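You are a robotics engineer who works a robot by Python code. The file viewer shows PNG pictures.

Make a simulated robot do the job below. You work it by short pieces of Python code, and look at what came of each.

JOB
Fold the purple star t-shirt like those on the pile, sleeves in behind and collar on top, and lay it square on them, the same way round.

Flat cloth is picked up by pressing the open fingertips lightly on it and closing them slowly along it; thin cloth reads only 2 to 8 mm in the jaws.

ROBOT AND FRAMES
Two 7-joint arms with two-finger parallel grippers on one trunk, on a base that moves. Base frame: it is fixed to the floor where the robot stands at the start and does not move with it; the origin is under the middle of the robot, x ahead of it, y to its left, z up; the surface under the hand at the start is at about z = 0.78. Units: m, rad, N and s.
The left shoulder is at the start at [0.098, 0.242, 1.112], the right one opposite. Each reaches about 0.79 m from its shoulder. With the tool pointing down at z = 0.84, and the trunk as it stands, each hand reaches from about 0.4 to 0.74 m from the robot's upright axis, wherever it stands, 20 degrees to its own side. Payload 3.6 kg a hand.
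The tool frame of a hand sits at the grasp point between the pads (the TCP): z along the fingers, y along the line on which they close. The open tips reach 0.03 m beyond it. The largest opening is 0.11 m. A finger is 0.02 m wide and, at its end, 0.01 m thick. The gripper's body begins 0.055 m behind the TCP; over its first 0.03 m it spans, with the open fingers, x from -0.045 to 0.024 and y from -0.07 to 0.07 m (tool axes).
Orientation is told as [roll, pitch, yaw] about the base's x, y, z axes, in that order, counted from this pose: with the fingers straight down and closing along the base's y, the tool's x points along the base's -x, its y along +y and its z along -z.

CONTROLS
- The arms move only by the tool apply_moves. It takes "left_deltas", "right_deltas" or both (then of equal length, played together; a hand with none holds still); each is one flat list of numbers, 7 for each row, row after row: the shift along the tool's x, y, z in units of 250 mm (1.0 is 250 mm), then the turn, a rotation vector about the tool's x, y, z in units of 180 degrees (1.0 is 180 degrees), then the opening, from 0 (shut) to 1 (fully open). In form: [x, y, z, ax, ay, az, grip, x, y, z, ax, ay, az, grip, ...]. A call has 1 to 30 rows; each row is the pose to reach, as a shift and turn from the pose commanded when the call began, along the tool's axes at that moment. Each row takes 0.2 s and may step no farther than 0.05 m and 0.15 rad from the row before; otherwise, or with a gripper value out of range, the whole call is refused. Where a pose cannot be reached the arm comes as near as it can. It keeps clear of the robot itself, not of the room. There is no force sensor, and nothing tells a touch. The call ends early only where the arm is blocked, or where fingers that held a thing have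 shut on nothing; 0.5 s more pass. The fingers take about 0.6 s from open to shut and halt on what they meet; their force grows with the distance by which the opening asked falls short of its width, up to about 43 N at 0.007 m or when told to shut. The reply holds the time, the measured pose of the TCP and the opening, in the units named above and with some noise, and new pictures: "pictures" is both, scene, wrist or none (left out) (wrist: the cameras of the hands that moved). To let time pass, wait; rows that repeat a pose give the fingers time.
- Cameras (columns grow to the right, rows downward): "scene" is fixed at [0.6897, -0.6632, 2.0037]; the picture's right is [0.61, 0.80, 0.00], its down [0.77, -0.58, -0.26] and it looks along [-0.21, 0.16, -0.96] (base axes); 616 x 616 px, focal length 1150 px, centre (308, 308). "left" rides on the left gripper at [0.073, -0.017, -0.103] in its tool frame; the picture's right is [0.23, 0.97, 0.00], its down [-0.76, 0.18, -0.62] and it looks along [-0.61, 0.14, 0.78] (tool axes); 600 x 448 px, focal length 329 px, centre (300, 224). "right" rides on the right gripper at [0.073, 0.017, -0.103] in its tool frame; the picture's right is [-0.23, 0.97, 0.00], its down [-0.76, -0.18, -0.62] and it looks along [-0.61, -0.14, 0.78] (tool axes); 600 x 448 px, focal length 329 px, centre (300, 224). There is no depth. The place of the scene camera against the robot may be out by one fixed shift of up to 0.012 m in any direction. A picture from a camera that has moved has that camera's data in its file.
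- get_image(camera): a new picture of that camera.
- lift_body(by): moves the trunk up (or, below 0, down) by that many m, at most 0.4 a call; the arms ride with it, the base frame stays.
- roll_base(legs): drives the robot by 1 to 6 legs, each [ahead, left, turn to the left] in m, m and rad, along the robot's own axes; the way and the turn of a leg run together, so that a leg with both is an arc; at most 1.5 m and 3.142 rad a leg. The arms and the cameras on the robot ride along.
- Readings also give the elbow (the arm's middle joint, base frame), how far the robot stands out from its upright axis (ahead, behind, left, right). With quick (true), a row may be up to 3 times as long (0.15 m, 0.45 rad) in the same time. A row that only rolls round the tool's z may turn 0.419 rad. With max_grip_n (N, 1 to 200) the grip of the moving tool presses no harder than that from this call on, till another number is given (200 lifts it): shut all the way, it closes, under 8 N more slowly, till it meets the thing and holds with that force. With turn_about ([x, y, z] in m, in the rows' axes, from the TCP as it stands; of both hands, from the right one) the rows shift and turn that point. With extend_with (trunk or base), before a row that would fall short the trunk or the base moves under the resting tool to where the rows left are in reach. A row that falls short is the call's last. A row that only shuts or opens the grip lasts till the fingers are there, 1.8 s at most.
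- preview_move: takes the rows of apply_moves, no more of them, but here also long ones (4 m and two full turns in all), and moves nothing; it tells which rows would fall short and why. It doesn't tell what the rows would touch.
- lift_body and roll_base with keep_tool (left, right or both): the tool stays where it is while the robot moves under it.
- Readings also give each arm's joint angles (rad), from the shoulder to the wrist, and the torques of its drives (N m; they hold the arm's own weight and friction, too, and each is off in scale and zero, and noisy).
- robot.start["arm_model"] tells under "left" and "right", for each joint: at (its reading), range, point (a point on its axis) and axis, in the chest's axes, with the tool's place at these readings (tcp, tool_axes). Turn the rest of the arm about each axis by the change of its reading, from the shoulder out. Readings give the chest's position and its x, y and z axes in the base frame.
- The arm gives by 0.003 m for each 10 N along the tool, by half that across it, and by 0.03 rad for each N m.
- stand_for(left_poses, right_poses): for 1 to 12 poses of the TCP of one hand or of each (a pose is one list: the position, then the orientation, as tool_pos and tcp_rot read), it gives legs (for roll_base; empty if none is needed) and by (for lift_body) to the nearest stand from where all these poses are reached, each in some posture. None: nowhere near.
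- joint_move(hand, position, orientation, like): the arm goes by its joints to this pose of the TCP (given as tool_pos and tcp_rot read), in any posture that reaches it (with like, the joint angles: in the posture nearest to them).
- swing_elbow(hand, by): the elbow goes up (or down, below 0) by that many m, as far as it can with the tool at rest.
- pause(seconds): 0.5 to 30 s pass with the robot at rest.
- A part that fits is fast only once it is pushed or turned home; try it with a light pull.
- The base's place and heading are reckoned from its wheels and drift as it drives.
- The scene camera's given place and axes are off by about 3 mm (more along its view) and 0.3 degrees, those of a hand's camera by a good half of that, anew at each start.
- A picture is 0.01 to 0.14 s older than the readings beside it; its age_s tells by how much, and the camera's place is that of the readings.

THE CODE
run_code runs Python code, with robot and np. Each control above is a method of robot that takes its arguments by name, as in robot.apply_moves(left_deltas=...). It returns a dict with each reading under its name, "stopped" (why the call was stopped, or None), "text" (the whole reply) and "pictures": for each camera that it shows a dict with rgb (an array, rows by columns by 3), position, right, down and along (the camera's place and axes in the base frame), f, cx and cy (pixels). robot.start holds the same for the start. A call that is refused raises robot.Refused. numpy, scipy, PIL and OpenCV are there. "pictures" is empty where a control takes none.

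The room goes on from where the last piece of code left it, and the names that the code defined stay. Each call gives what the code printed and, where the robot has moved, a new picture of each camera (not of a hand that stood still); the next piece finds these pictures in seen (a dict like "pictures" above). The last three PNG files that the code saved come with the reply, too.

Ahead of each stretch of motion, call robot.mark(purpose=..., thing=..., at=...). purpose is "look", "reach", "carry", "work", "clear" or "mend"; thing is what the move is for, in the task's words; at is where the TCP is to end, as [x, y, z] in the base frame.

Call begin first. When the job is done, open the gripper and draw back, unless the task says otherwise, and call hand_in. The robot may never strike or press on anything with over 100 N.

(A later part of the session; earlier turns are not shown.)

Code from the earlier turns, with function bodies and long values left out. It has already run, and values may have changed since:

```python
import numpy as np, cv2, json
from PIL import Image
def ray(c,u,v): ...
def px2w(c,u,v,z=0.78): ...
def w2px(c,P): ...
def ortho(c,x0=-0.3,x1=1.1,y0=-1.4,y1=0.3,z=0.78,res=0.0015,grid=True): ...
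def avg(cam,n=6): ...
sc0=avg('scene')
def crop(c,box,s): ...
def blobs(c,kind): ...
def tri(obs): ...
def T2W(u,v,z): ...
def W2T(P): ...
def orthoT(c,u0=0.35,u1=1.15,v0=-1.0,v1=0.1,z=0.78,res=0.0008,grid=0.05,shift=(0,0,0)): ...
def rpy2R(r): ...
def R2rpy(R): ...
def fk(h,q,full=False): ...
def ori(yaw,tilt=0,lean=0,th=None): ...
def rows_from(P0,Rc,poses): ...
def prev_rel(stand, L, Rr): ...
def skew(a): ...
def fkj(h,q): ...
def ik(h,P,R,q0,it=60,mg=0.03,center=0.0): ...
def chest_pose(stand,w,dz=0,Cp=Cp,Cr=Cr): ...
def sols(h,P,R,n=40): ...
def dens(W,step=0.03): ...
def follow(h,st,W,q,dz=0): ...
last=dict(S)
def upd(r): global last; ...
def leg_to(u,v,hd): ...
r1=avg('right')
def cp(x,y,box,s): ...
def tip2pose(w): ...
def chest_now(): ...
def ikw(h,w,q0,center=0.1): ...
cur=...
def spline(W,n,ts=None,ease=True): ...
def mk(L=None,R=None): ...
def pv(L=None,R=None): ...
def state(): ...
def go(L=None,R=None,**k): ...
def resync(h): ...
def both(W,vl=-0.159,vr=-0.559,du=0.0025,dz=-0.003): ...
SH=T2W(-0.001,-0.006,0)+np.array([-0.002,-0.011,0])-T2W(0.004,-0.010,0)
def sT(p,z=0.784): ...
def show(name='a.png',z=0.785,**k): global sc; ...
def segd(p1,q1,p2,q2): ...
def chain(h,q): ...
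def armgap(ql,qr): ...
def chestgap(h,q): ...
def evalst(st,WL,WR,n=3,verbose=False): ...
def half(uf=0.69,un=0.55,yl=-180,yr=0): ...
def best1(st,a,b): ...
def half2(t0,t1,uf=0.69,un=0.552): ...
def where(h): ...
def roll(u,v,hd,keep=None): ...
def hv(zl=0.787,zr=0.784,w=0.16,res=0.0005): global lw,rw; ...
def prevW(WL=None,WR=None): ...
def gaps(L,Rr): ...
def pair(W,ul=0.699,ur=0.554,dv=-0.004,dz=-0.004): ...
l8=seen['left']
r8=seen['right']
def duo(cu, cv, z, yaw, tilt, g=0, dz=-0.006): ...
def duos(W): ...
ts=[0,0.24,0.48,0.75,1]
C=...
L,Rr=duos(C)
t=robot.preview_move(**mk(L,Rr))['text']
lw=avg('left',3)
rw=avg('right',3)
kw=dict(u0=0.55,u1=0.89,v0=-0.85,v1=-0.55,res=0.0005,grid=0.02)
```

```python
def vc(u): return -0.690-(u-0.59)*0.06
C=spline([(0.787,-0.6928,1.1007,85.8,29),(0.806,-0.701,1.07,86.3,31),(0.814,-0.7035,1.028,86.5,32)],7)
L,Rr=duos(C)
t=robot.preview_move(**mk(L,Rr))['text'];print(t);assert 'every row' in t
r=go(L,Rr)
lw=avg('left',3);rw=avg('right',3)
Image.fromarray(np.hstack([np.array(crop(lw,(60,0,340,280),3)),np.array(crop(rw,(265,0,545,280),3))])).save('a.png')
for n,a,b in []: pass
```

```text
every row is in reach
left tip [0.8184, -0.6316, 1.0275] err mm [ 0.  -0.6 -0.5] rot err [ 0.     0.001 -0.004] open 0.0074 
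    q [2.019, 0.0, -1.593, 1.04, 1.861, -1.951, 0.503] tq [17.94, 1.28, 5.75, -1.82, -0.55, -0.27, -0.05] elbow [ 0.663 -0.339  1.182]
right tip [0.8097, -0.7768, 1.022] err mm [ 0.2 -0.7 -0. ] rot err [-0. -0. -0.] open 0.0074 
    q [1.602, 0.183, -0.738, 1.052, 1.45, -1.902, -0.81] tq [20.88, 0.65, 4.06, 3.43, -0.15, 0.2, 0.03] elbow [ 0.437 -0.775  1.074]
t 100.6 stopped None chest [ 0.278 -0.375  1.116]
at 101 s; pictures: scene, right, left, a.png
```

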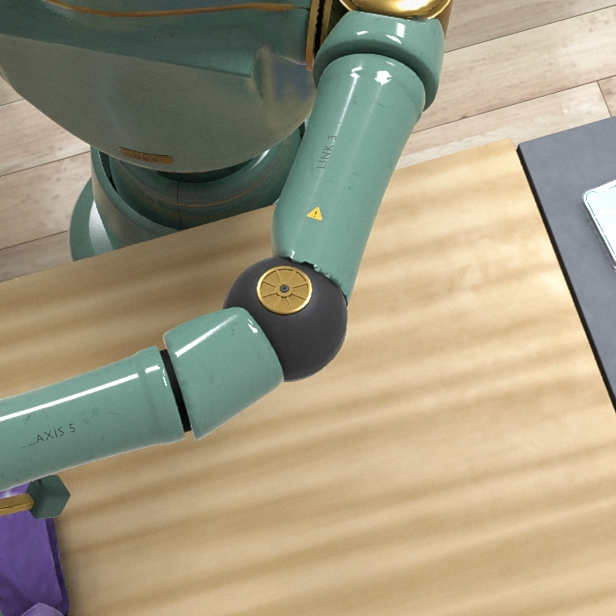

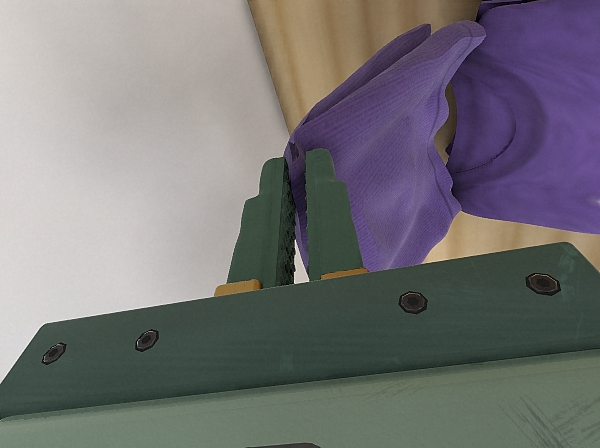

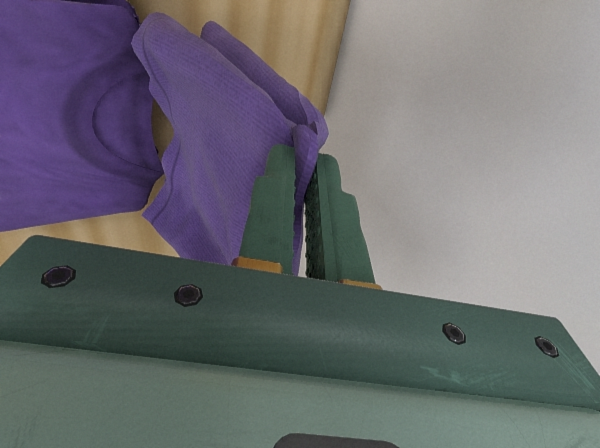

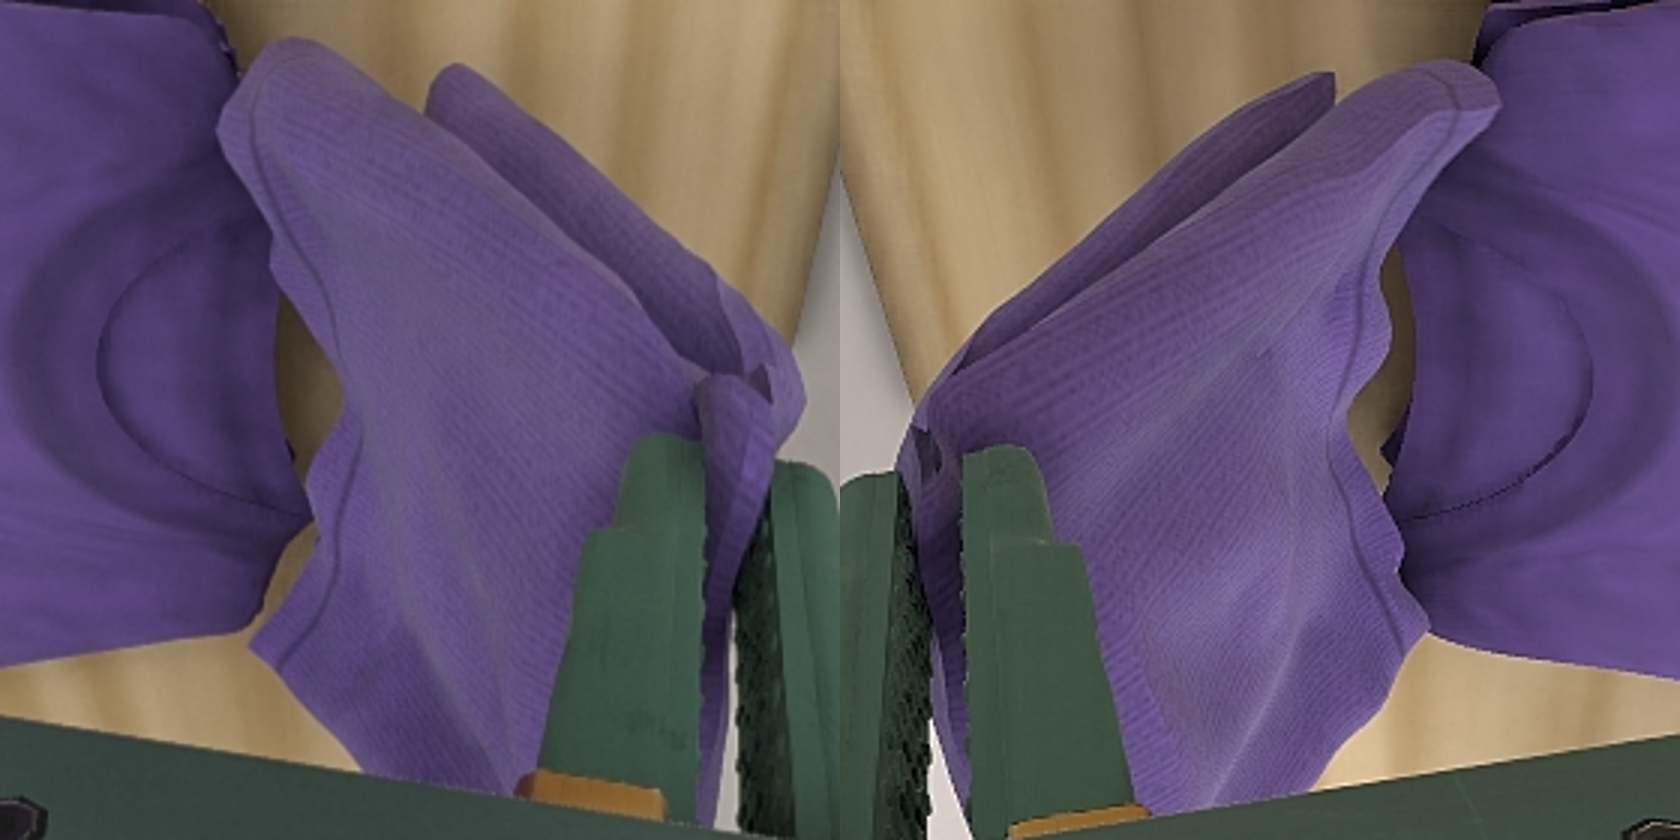

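```python
def cl(x,y): return (60+(x+.5)/3-.5,(y+.5)/3-.5)
def cr(x,y): return (265+(x-840+.5)/3-.5,(y+.5)/3-.5)
for n,a,b in [('hem L corner',(217,122),(1430,630)),('hem R corner',(250,647),(1502,105)),('hem L bump',(271,263),(1405,550)),('hem mid',(347,395),(1345,415)),('hem R bump',(306,485),(1390,325)),('neck front',(98,360),(1593,375)),('neck back',(275,350),(1415,355))]:
    P,e=tri([(lw,*cl(*a)),(rw,*cr(*b))]);print(n,W2T(P),e)
print('pile far corners',W2T(px2w(lw,*cl(255,622),0.837)),W2T(px2w(rw,*cr(1435,640),0.833)),W2T(px2w(lw,*cl(205,35),0.837)),W2T(px2w(rw,*cr(1495,45),0.833)))
```

```text
hem L corner [ 0.781 -0.627  0.847] [array([-5.1, -0.7]), array([-3.7, -0.1])]
hem R corner [ 0.766 -0.782  0.856] [array([-5.1,  0.4]), array([-7.7,  1.3])]
hem L bump [ 0.788 -0.66   0.85 ] [array([-5.5, -0.5]), array([-4.7,  0.1])]
hem mid [ 0.806 -0.702  0.844] [array([-5.1, -0.4]), array([-5.2,  0.5])]
hem R bump [ 0.792 -0.73   0.846] [array([-4.3, -0.1]), array([-4.9,  0.5])]
neck front [ 0.745 -0.699  0.816] [array([-4.4,  0. ]), array([-4.6,  0.1])]
neck back [ 0.794 -0.704  0.807] [array([-4.5, -0.3]), array([-4.6,  0.4])]
pile far corners [ 0.776 -0.788  0.837] [ 0.779 -0.613  0.833] [ 0.786 -0.612  0.837] [ 0.767 -0.79   0.833]
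at 101 s; pictures: none, as the robot has not moved
```

```python
W=[(0.813,1.017,32),(0.806,1.006,32),(0.788,1.001,32),(0.765,1.000,33),(0.742,0.997,33),(0.722,0.990,34),(0.707,0.981,34),(0.70,0.976,34)]
L,Rr=duos([(u,vc(u),z,86.5,t) for u,z,t in W])
t=robot.preview_move(**mk(L,Rr))['text'];print(t);assert 'every row' in t
r=go(L,Rr)
lw=avg('left',3);rw=avg('right',3)
Image.fromarray(np.hstack([np.array(crop(lw,(100,0,380,280),3)),np.array(crop(rw,(225,0,505,280),3))])).save('a.png')
```

```text
every row is in reach
left tip [0.7032, -0.6254, 0.976] err mm [-1.2 -1.4 -0.1] rot err [-0.001 -0.002  0.001] open 0.0074 
    q [2.053, -0.012, -1.724, 1.489, 1.95, -2.007, 1.005] tq [15.36, 1.83, 6.99, -2.43, -0.38, -0.49, -0.08] elbow [ 0.66  -0.34   1.188]
right tip [0.6961, -0.7699, 0.9694] err mm [ 0.6 -0.8 -0.6] rot err [ 0.004  0.001 -0.001] open 0.0074 
    q [1.3, 0.532, -0.731, 1.761, 1.585, -2.004, -0.496] tq [17.16, 1.64, 5.45, 2.07, -0.25, 0.03, -0.01] elbow [ 0.341 -0.842  0.999]
t 102.9 stopped None chest [ 0.278 -0.374  1.116]
at 103 s; pictures: scene, right, left, a.png
```

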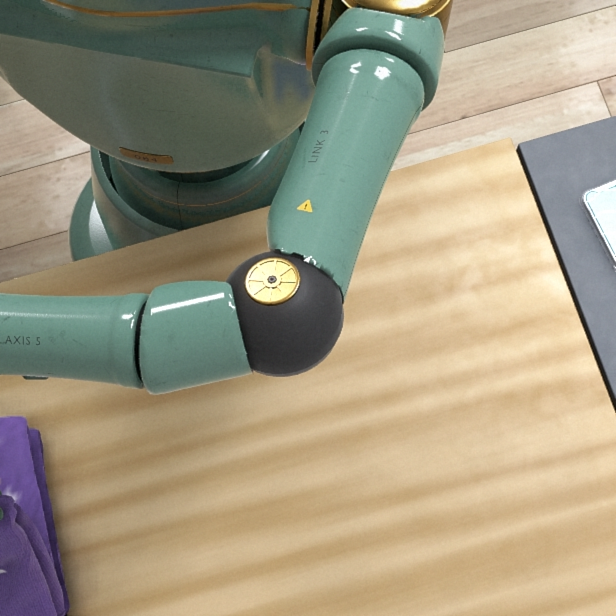

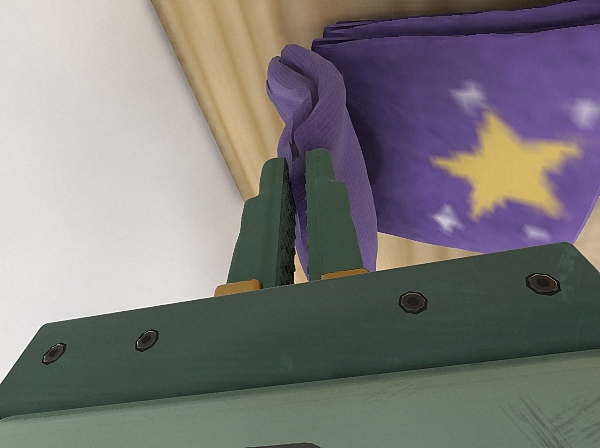

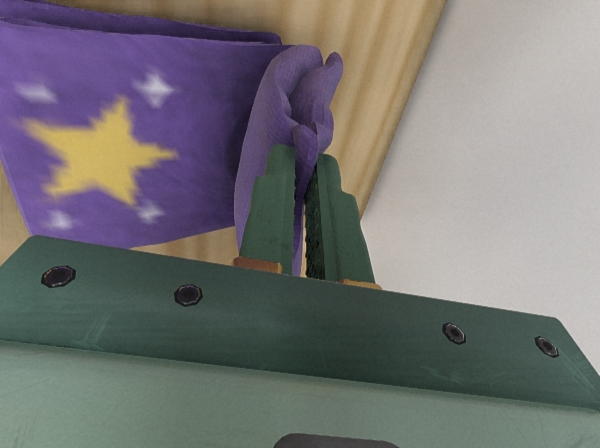

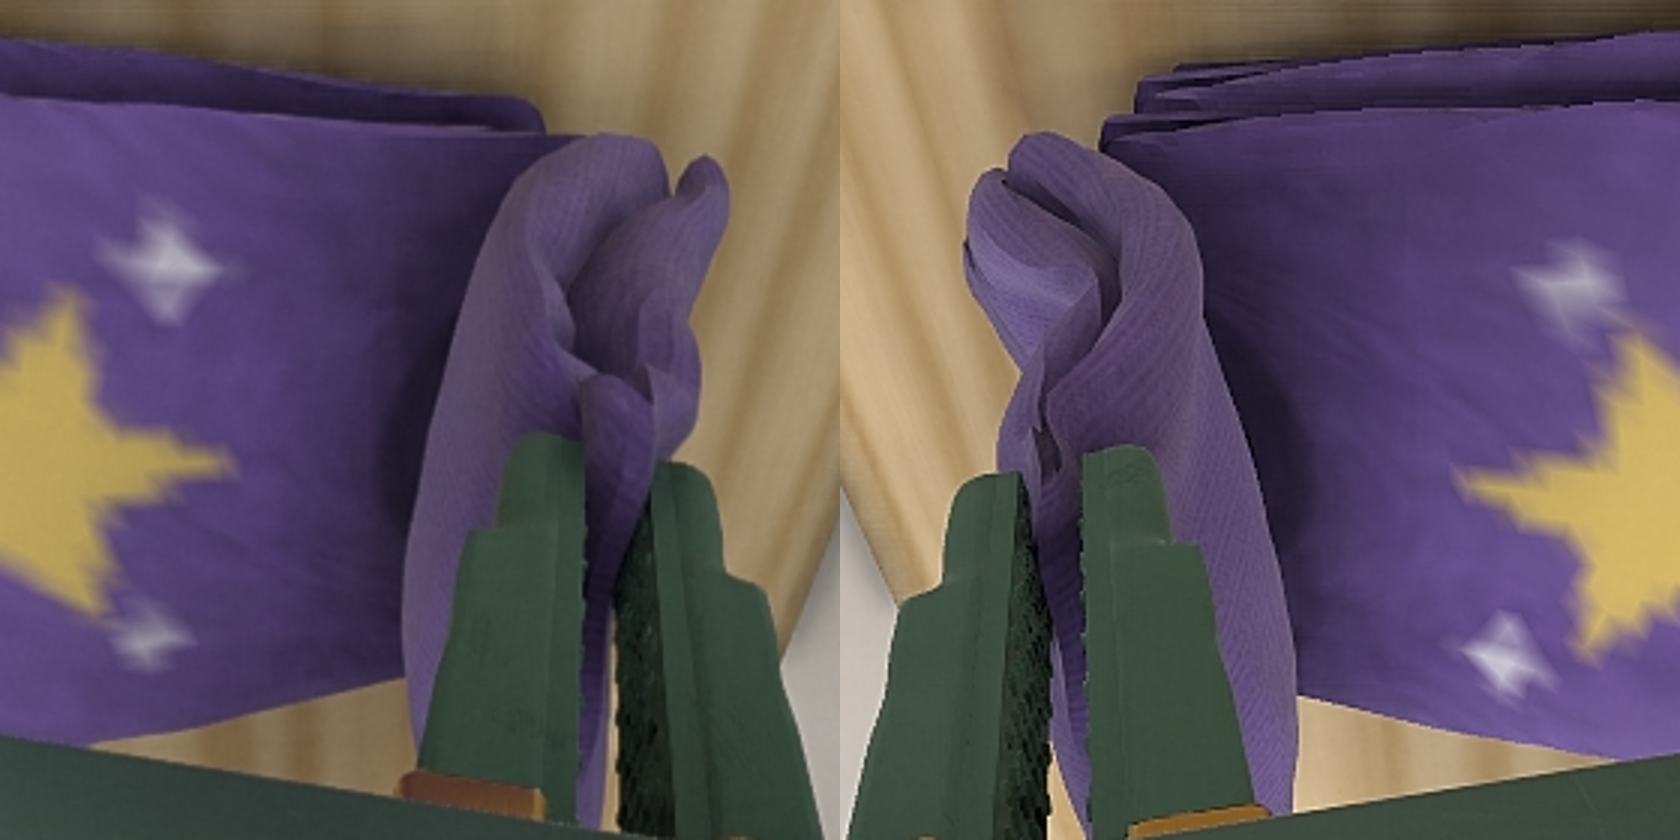

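```python
def cl(x,y): return (100+(x+.5)/3-.5,(y+.5)/3-.5)
def cr(x,y): return (225+(x-840+.5)/3-.5,(y+.5)/3-.5)
print('hem',W2T(px2w(lw,*cl(662,160),0.84)),W2T(px2w(rw,*cr(1015,150),0.835)),'shoulder',W2T(px2w(lw,*cl(722,165),0.85)),W2T(px2w(rw,*cr(980,180),0.845)))
for n,a,b in [('star top',cl(238,465),cr(1455,480)),('sp L',cl(160,268),cr(1503,657)),('sp R',cl(150,640),cr(1570,287)),('sp LL',(35,92),(536,235)),('sp LR',(59,219),(587,113))]:
    P,e=tri([(lw,*a),(rw,*b)]);print(n,W2T(P),e)
kw=dict(u0=0.53,u1=0.87,v0=-0.85,v1=-0.55,res=0.0005,grid=0.02)
Image.fromarray(np.hstack([orthoT(lw,z=0.84,**kw),orthoT(rw,z=0.836,**kw)])).save('b.png')
Cend=spline([(0.70,vc(0.70),0.976,86.5,34),(0.645,vc(0.645),0.925,86.5,37),(0.587,vc(0.587),0.862,86.5,40)],10)
L,Rr=duos(Cend)
for q0_ in [np.array(last['right_joint angles']),np.array([1.75,0.75,-1.3,1.76,1.8,-1.7,-0.4]),np.array([2.0,0.75,-1.55,1.76,1.9,-1.55,-0.4])]:
    q,e,el=ikw('right',cur['right'][:6],q0_,0);s=[el]
    for w in Rr: q,e,el=ikw('right',w[:6],q,0)
    print(s,el,q,e)
```

```text
hem [ 0.813 -0.615  0.84 ] [ 0.795 -0.797  0.835] shoulder [ 0.827 -0.613  0.85 ] [ 0.802 -0.793  0.845]
star top [ 0.688 -0.697  0.832] [array([-5.6, -0.2]), array([-5.8,  0.5])]
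sp L [ 0.674 -0.641  0.836] [array([-3.9, -0.3]), array([-3.1, -0. ])]
sp R [ 0.659 -0.748  0.836] [array([-4.7,  0.3]), array([-6.4,  0.8])]
sp LL [ 0.609 -0.64   0.839] [array([-4.7,  0.1]), array([-3.5, -0.6])]
sp LR [ 0.597 -0.734  0.838] [array([-5.2,  1.1]), array([-7.5,  0. ])]
[array([ 0.341, -0.842,  0.999])] [ 0.186 -0.851  0.929] [ 0.705  0.843 -0.588  2.235  1.206 -1.602 -0.604] 0.00012052398278754182
[array([ 0.316, -0.878,  1.087])] [ 0.192 -0.9    1.035] [ 1.277  1.087 -1.299  2.234  1.12  -1.23  -0.408] 0.00010540097508527911
[array([ 0.31 , -0.882,  1.128])] [ 0.199 -0.906  1.069] [ 1.541  1.102 -1.603  2.234  1.078 -1.119 -0.334] 0.00010095071087618187
at 103 s; pictures: b.png
```

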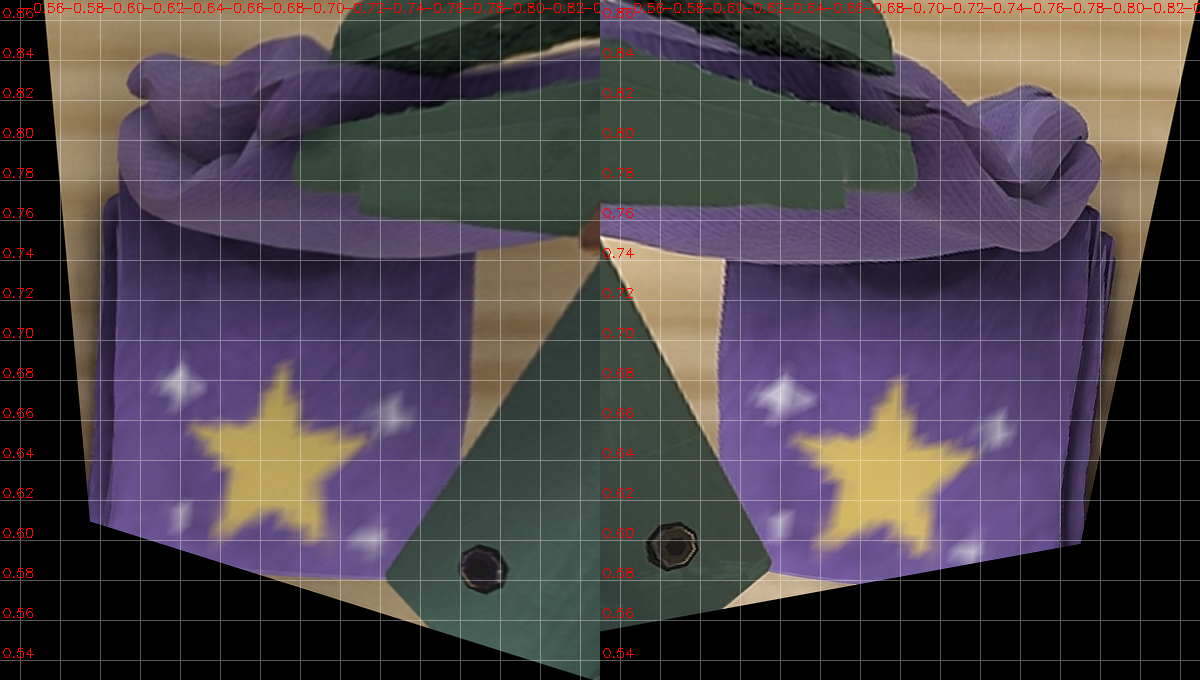

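```python
r=upd(robot.swing_elbow(hand='right',by=0.11));print(r['stopped']);state()
for tf in (55,50,45,40):
    Cend=spline([(0.70,vc(0.70),0.976,86.5,34),(0.645,vc(0.645),0.922,86.5,(34+tf)/2),(0.592,vc(0.592),0.864,86.5,tf)],12)
    L,Rr=duos(Cend);t=robot.preview_move(**mk(L,Rr))['text'];print(tf,t)
    if 'every row' in t: break
gaps(L,Rr)
q=np.array(last['left_joint angles'])
for w in L: q,e,el=ikw('left',w[:6],q,0)
print(q,e,el)
```

```text
None
left tip [0.7036, -0.6254, 0.976] err mm [-0.8 -1.4  0. ] rot err [-0.002 -0.     0.001] open 0.0074 
    q [2.049, -0.012, -1.724, 1.485, 1.948, -2.007, 1.002] tq [14.7, 1.17, 6.8, -2.34, -0.5, -0.33, -0.04] elbow [ 0.66  -0.34   1.188]
right tip [0.6958, -0.7699, 0.9696] err mm [ 0.2 -0.7 -0.4] rot err [-0.    -0.001  0.004] open 0.0074 
    q [1.738, 0.74, -1.374, 1.763, 1.655, -1.475, -0.529] tq [16.04, 1.31, 7.62, -0.16, -0.35, 0.01, -0.01] elbow [ 0.312 -0.881  1.105]
t 104.8 stopped None chest [ 0.278 -0.374  1.117]
55 every row is in reach
[0.15 0.15 0.15 0.15 0.15 0.15 0.15 0.15 0.15 0.15 0.15 0.15]
[ 1.898 -0.371 -2.041  1.633  1.863 -2.28   1.736] 0.0002596866204868319 [ 0.592 -0.423  1.13 ]
at 105 s; pictures: scene
```

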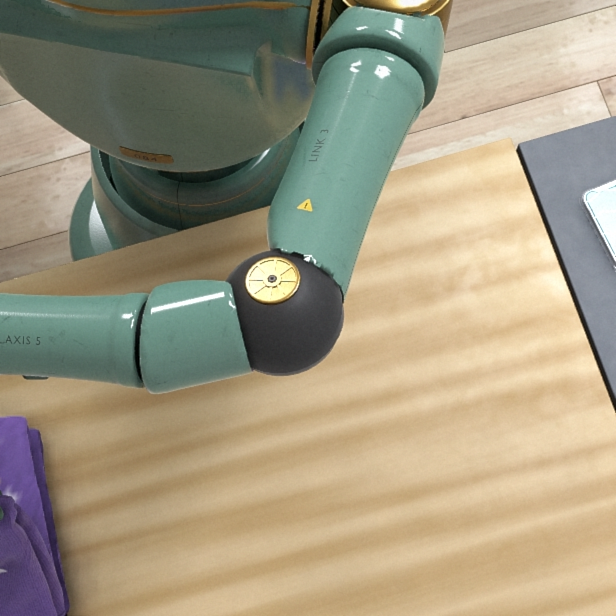

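```python
tf=48
Cend=spline([(0.70,vc(0.70),0.976,86.5,34),(0.645,vc(0.645),0.922,86.5,41),(0.592,vc(0.592),0.863,86.5,tf)],12)
L,Rr=duos(Cend);t=robot.preview_move(**mk(L,Rr))['text'];print(t);assert 'every row' in t
r=go(L,Rr)
lw=avg('left',3);rw=avg('right',3);sc=avg('scene',3)
kw=dict(u0=0.53,u1=0.87,v0=-0.85,v1=-0.55,res=0.0005,grid=0.02)
Image.fromarray(np.hstack([orthoT(lw,z=0.85,**kw),orthoT(rw,z=0.846,**kw)])).save('b.png')
Image.fromarray(np.hstack([np.array(crop(sc0,(0,376,120,616),4)),np.array(crop(sc,(0,376,120,616),4))])).save('a.png')
```

```text
every row is in reach
left tip [0.5968, -0.6189, 0.8634] err mm [ 0.4 -1.4  0.3] rot err [-0.002 -0.001  0.   ] open 0.0074 
    q [1.929, -0.319, -1.997, 1.648, 1.847, -2.14, 1.611] tq [12.0, 1.41, 5.93, -1.1, -0.24, -0.41, -0.07] elbow [ 0.603 -0.413  1.14 ]
right tip [0.588, -0.7636, 0.8561] err mm [ 0.5 -1.  -0.9] rot err [0.    0.001 0.005] open 0.0074 
    q [1.272, 1.134, -1.388, 2.26, 0.846, -1.042, -0.342] tq [10.93, 3.95, 6.03, 1.84, -0.46, 0.0, 0.02] elbow [ 0.178 -0.901  1.038]
t 108.1 stopped None chest [ 0.278 -0.374  1.116]
at 108 s; pictures: scene, right, left, b.png, a.png
```

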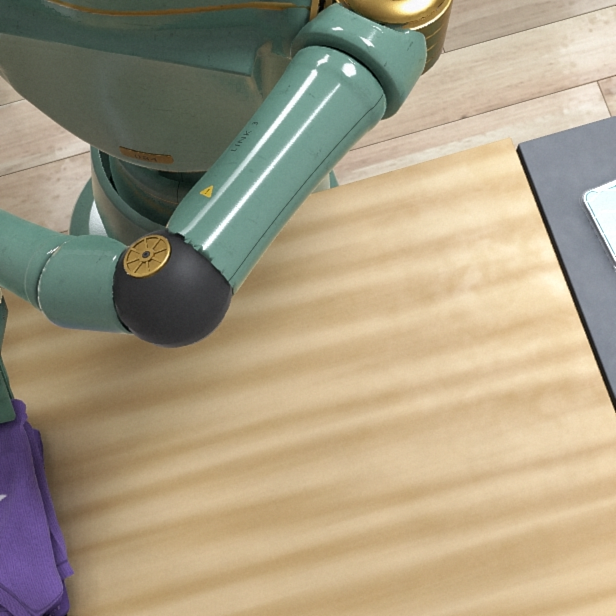

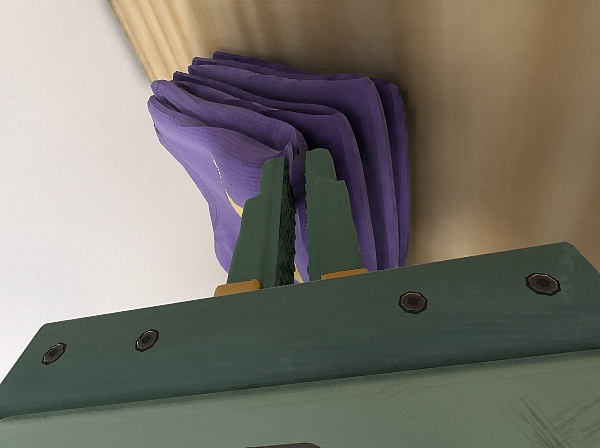

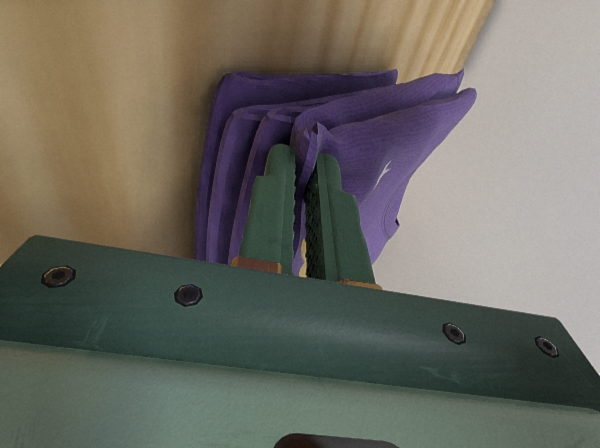

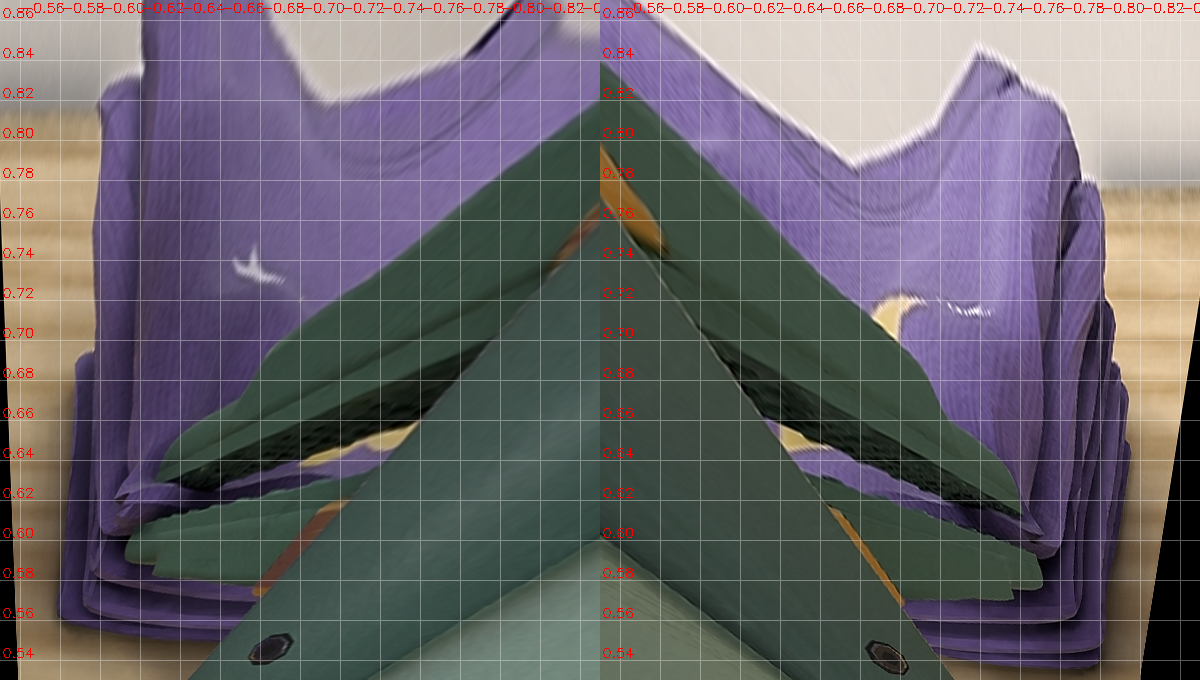

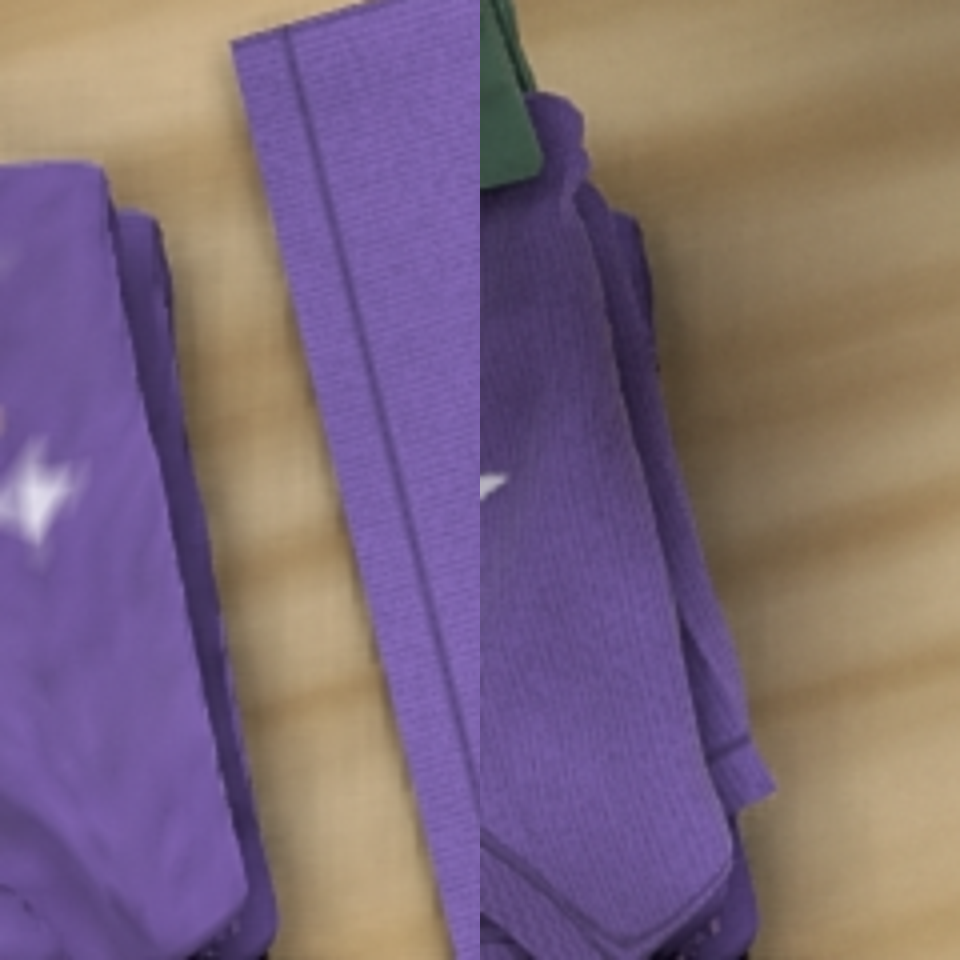

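```python
W=[(0.592,0.863,48,0.014),(0.591,0.863,48,0.026),(0.582,0.866,47,0.03),(0.570,0.873,45,0.032),(0.558,0.884,41,0.034),(0.552,0.90,36,0.036)]
L,Rr=duos([(u,vc(u),z,86.5,t,g) for u,z,t,g in W]);t=robot.preview_move(**mk(L,Rr))['text'];print(t);assert 'every row' in t
robot.mark(purpose='clear',thing='folded purple star t-shirt on the pile',at=T2W(0.54,-0.615,0.925).tolist())
r=go(L,Rr)
lw=avg('left',3);rw=avg('right',3);sc=avg('scene',3)
Image.fromarray(np.hstack([np.array(crop(sc0,(0,376,120,616),4)),np.array(crop(sc,(0,376,120,616),4))])).save('a.png')
Image.fromarray(np.hstack([np.array(crop(lw,(220,30,480,300),3)),np.array(crop(rw,(120,30,380,300),3))])).save('b.png')
```

```text
every row is in reach
left tip [0.5566, -0.6167, 0.8998] err mm [ 0.2 -1.4 -0.2] rot err [-0.005  0.001 -0.004] open 0.0365 
    q [1.997, -0.265, -1.82, 1.707, 2.014, -2.103, 1.539] tq [11.5, 1.17, 6.34, -1.94, -0.35, -0.45, -0.08] elbow [ 0.613 -0.402  1.165]
right tip [0.5484, -0.7612, 0.8938] err mm [ 0.8 -0.9 -0.3] rot err [ 0.002 -0.002 -0.002] open 0.0365 
    q [1.468, 1.182, -1.365, 2.346, 1.347, -1.332, -0.374] tq [10.13, 3.07, 5.97, 0.76, -0.51, 0.06, 0.03] elbow [ 0.174 -0.907  1.072]
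t 111.1 stopped None chest [ 0.278 -0.374  1.116]
at 111 s; pictures: scene, right, left, a.png, b.png
```

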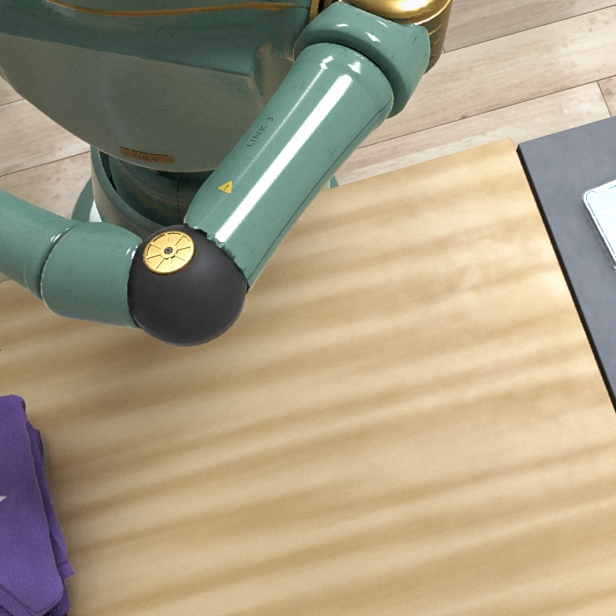

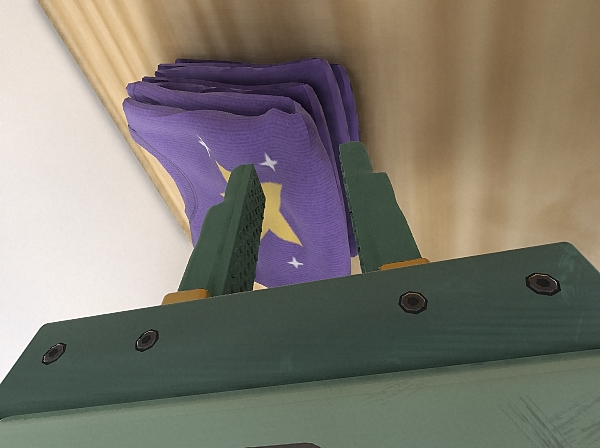

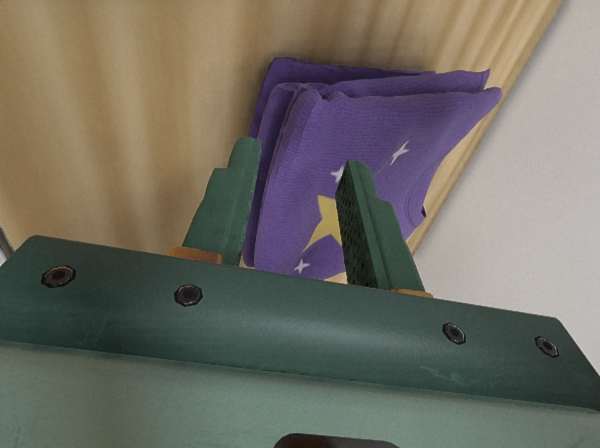

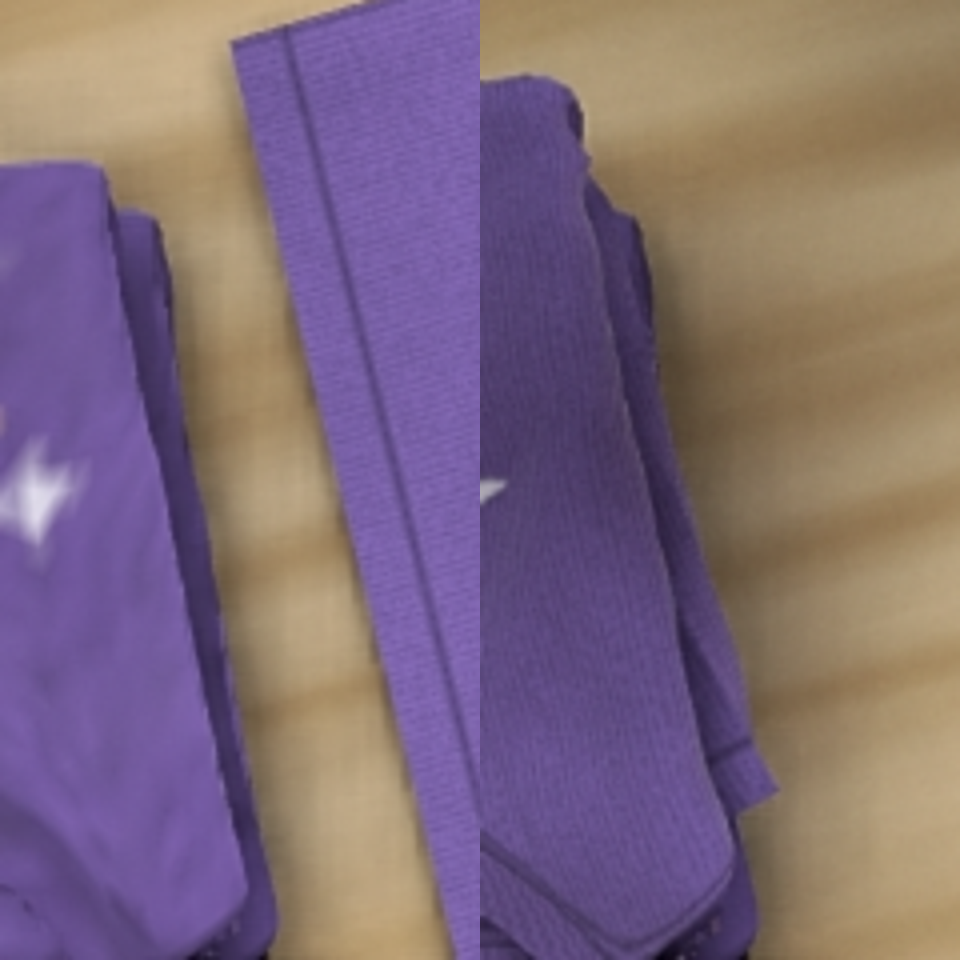

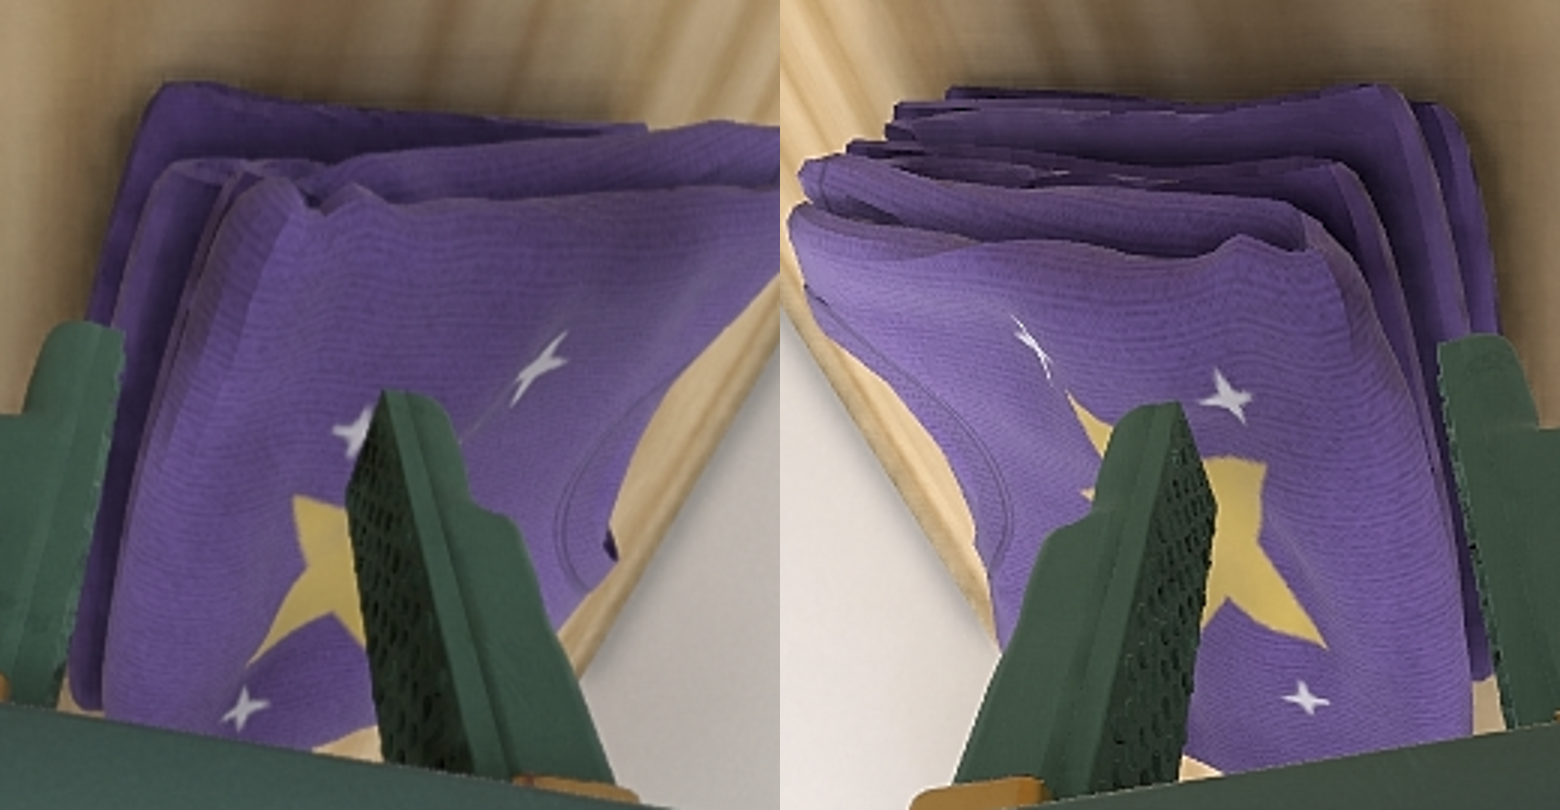

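```python
C=spline([(0.552,vc(0.552),0.90,86.5,36,0.036),(0.57,-0.69,0.97,86.5,22,0.07),(0.615,-0.69,1.03,86.5,12,0.11)],9)
L,Rr=duos(C);L=np.array(L);Rr=np.array(Rr)
k=np.linspace(0,1,9)**1.5;L[:,1]+=0.02*k;Rr[:,1]-=0.02*k
t=robot.preview_move(**mk(L,Rr))['text'];print(t);assert 'every row' in t
robot.mark(purpose='clear',thing='folded purple star t-shirt on the pile',at=T2W(0.613,-0.597,1.06).tolist())
r=go(L,Rr)
lw=avg('left',4);rw=avg('right',4);sc=avg('scene',3)
kw=dict(u0=0.53,u1=0.87,v0=-0.85,v1=-0.55,res=0.0005,grid=0.02)
Image.fromarray(np.hstack([orthoT(lw,z=0.858,**kw),orthoT(rw,z=0.854,**kw)])).save('a.png')
Image.fromarray(np.hstack([np.array(crop(lw,(180,0,480,240),3)),np.array(crop(rw,(120,0,420,240),3))])).save('b.png')
```

```text
every row is in reach
left tip [0.6194, -0.599, 1.029] err mm [-0.2 -1.6 -1. ] rot err [-0.    -0.004 -0.004] open 0.1094 
    q [2.082, 0.042, -1.477, 1.522, 2.429, -2.196, 1.107] tq [14.74, 2.03, 6.64, -1.7, -0.12, -0.2, -0.04] elbow [ 0.665 -0.324  1.203]
right tip [0.6108, -0.7832, 1.0234] err mm [ 0.2 -0.7 -0.6] rot err [ 0.005  0.    -0.002] open 0.1094 
    q [2.0, 0.757, -1.452, 1.682, 2.311, -1.993, -0.4] tq [15.71, 0.39, 6.96, -0.74, -0.25, 0.02, 0.08] elbow [ 0.302 -0.88   1.165]
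t 113.3 stopped None chest [ 0.278 -0.375  1.115]
at 113 s; pictures: scene, right, left, a.png, b.png
```

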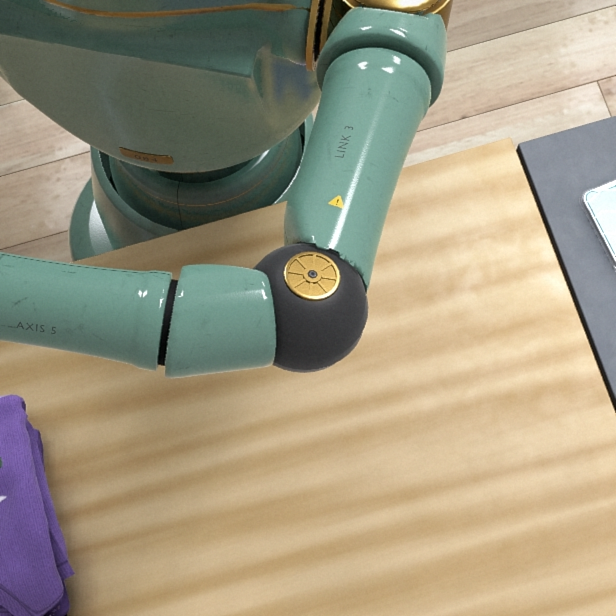

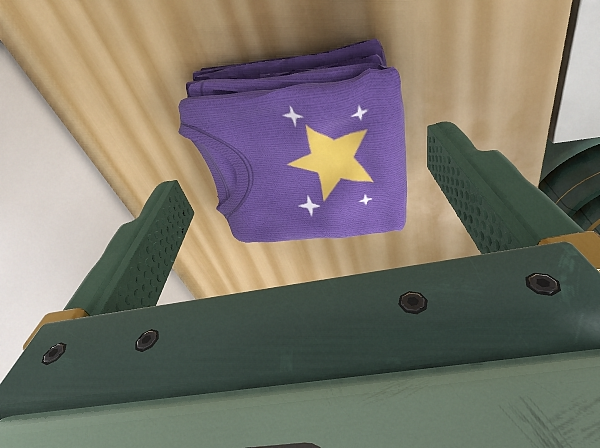

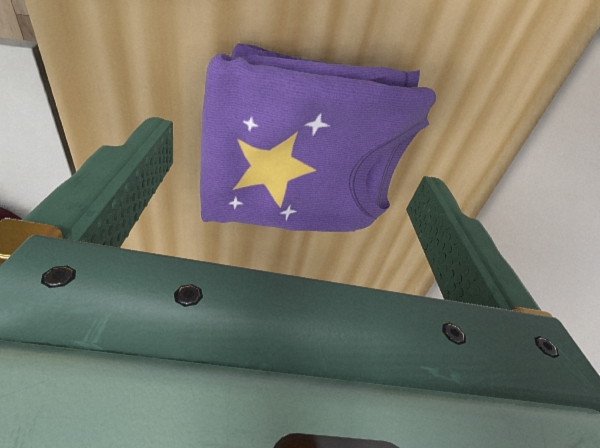

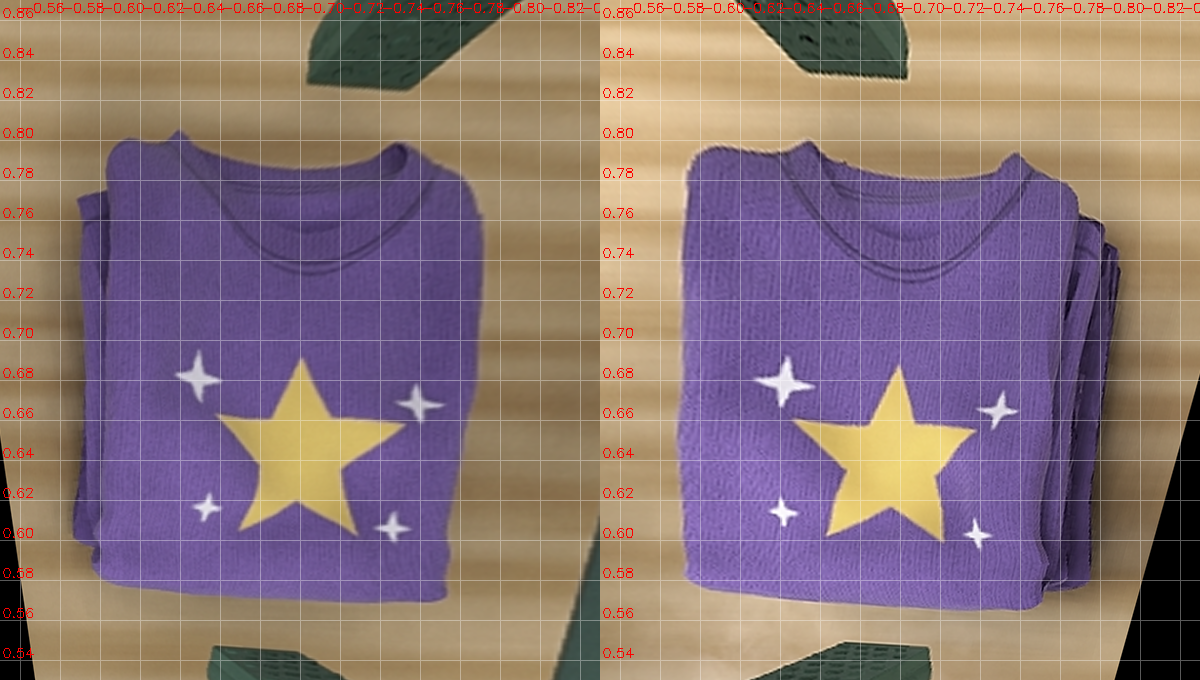

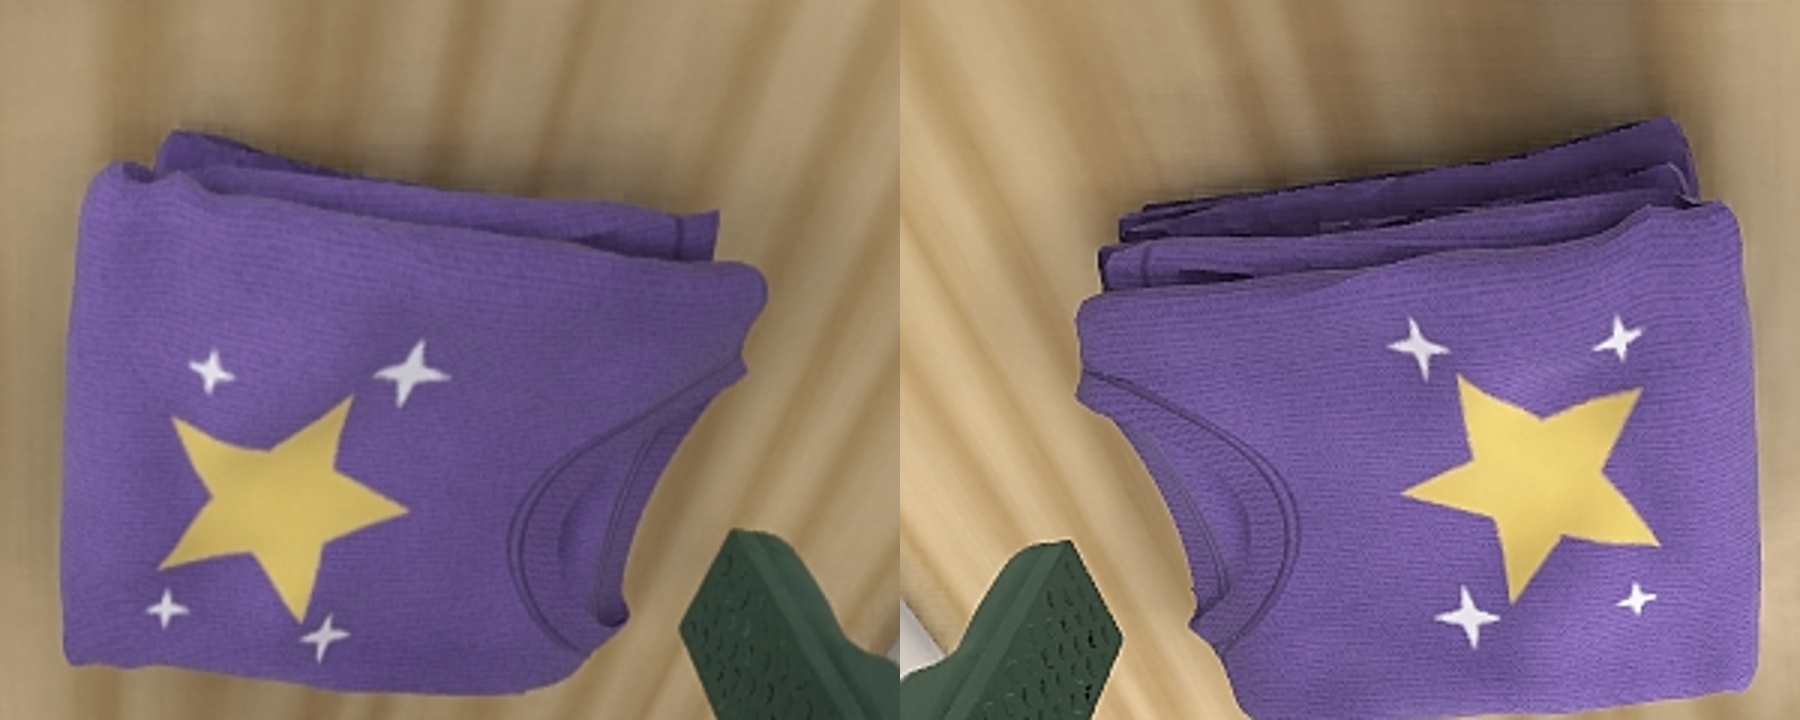

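```python
def cl(x,y): return (180+(x+.5)/3-.5,(y+.5)/3-.5)
def cr(x,y): return (120+(x-900+.5)/3-.5,(y+.5)/3-.5)
Q={}
for n,a,b in [('star top',(410,510),(1400,494)),('sp L',(411,374),(1467,617)),('sp R',(324,637),(1418,347)),('sp LL',(210,371),(1637,599)),('sp LR',(166,609),(1619,338)),('collar L',(748,371),(1188,627)),('collar R',(630,615),(1077,398)),('neck',(507,540),(1300,520)),('near L',(95,178),(1752,688)),('near R',(66,660),(1732,208))]:
    P,e=tri([(lw,*cl(*a)),(rw,*cr(*b))]);Q[n]=W2T(P);print(n,Q[n])
old={'star top':(0.688,-0.697),'sp L':(0.674,-0.641),'sp R':(0.659,-0.748),'sp LL':(0.609,-0.64),'sp LR':(0.597,-0.734)}
print('print offset to the shirt below, mm',np.mean([Q[k][:2]-old[k] for k in old],0)*1000)
d=(Q['collar L']+Q['collar R']-Q['near L']-Q['near R'])/2;print('length',np.linalg.norm(d[:2]),'heading',np.degrees(np.arctan2(d[1],d[0])),'width',np.linalg.norm((Q['near L']-Q['near R'])[:2]))
```

```text
star top [ 0.689 -0.7    0.857]
sp L [ 0.678 -0.647  0.862]
sp R [ 0.664 -0.753  0.865]
sp LL [ 0.613 -0.65   0.866]
sp LR [ 0.604 -0.742  0.863]
collar L [ 0.814 -0.644  0.841]
collar R [ 0.804 -0.754  0.846]
neck [ 0.724 -0.703  0.87 ]
near L [ 0.58  -0.6    0.861]
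near R [ 0.568 -0.77   0.859]
print offset to the shirt below, mm [ 4.294 -6.47 ]
length 0.2355437806547382 heading -3.5661706649137868 width 0.1700647033196863
at 113 s; pictures: none, as the robot has not moved
```

Request:
hand_in()

```text
Handed in.
```

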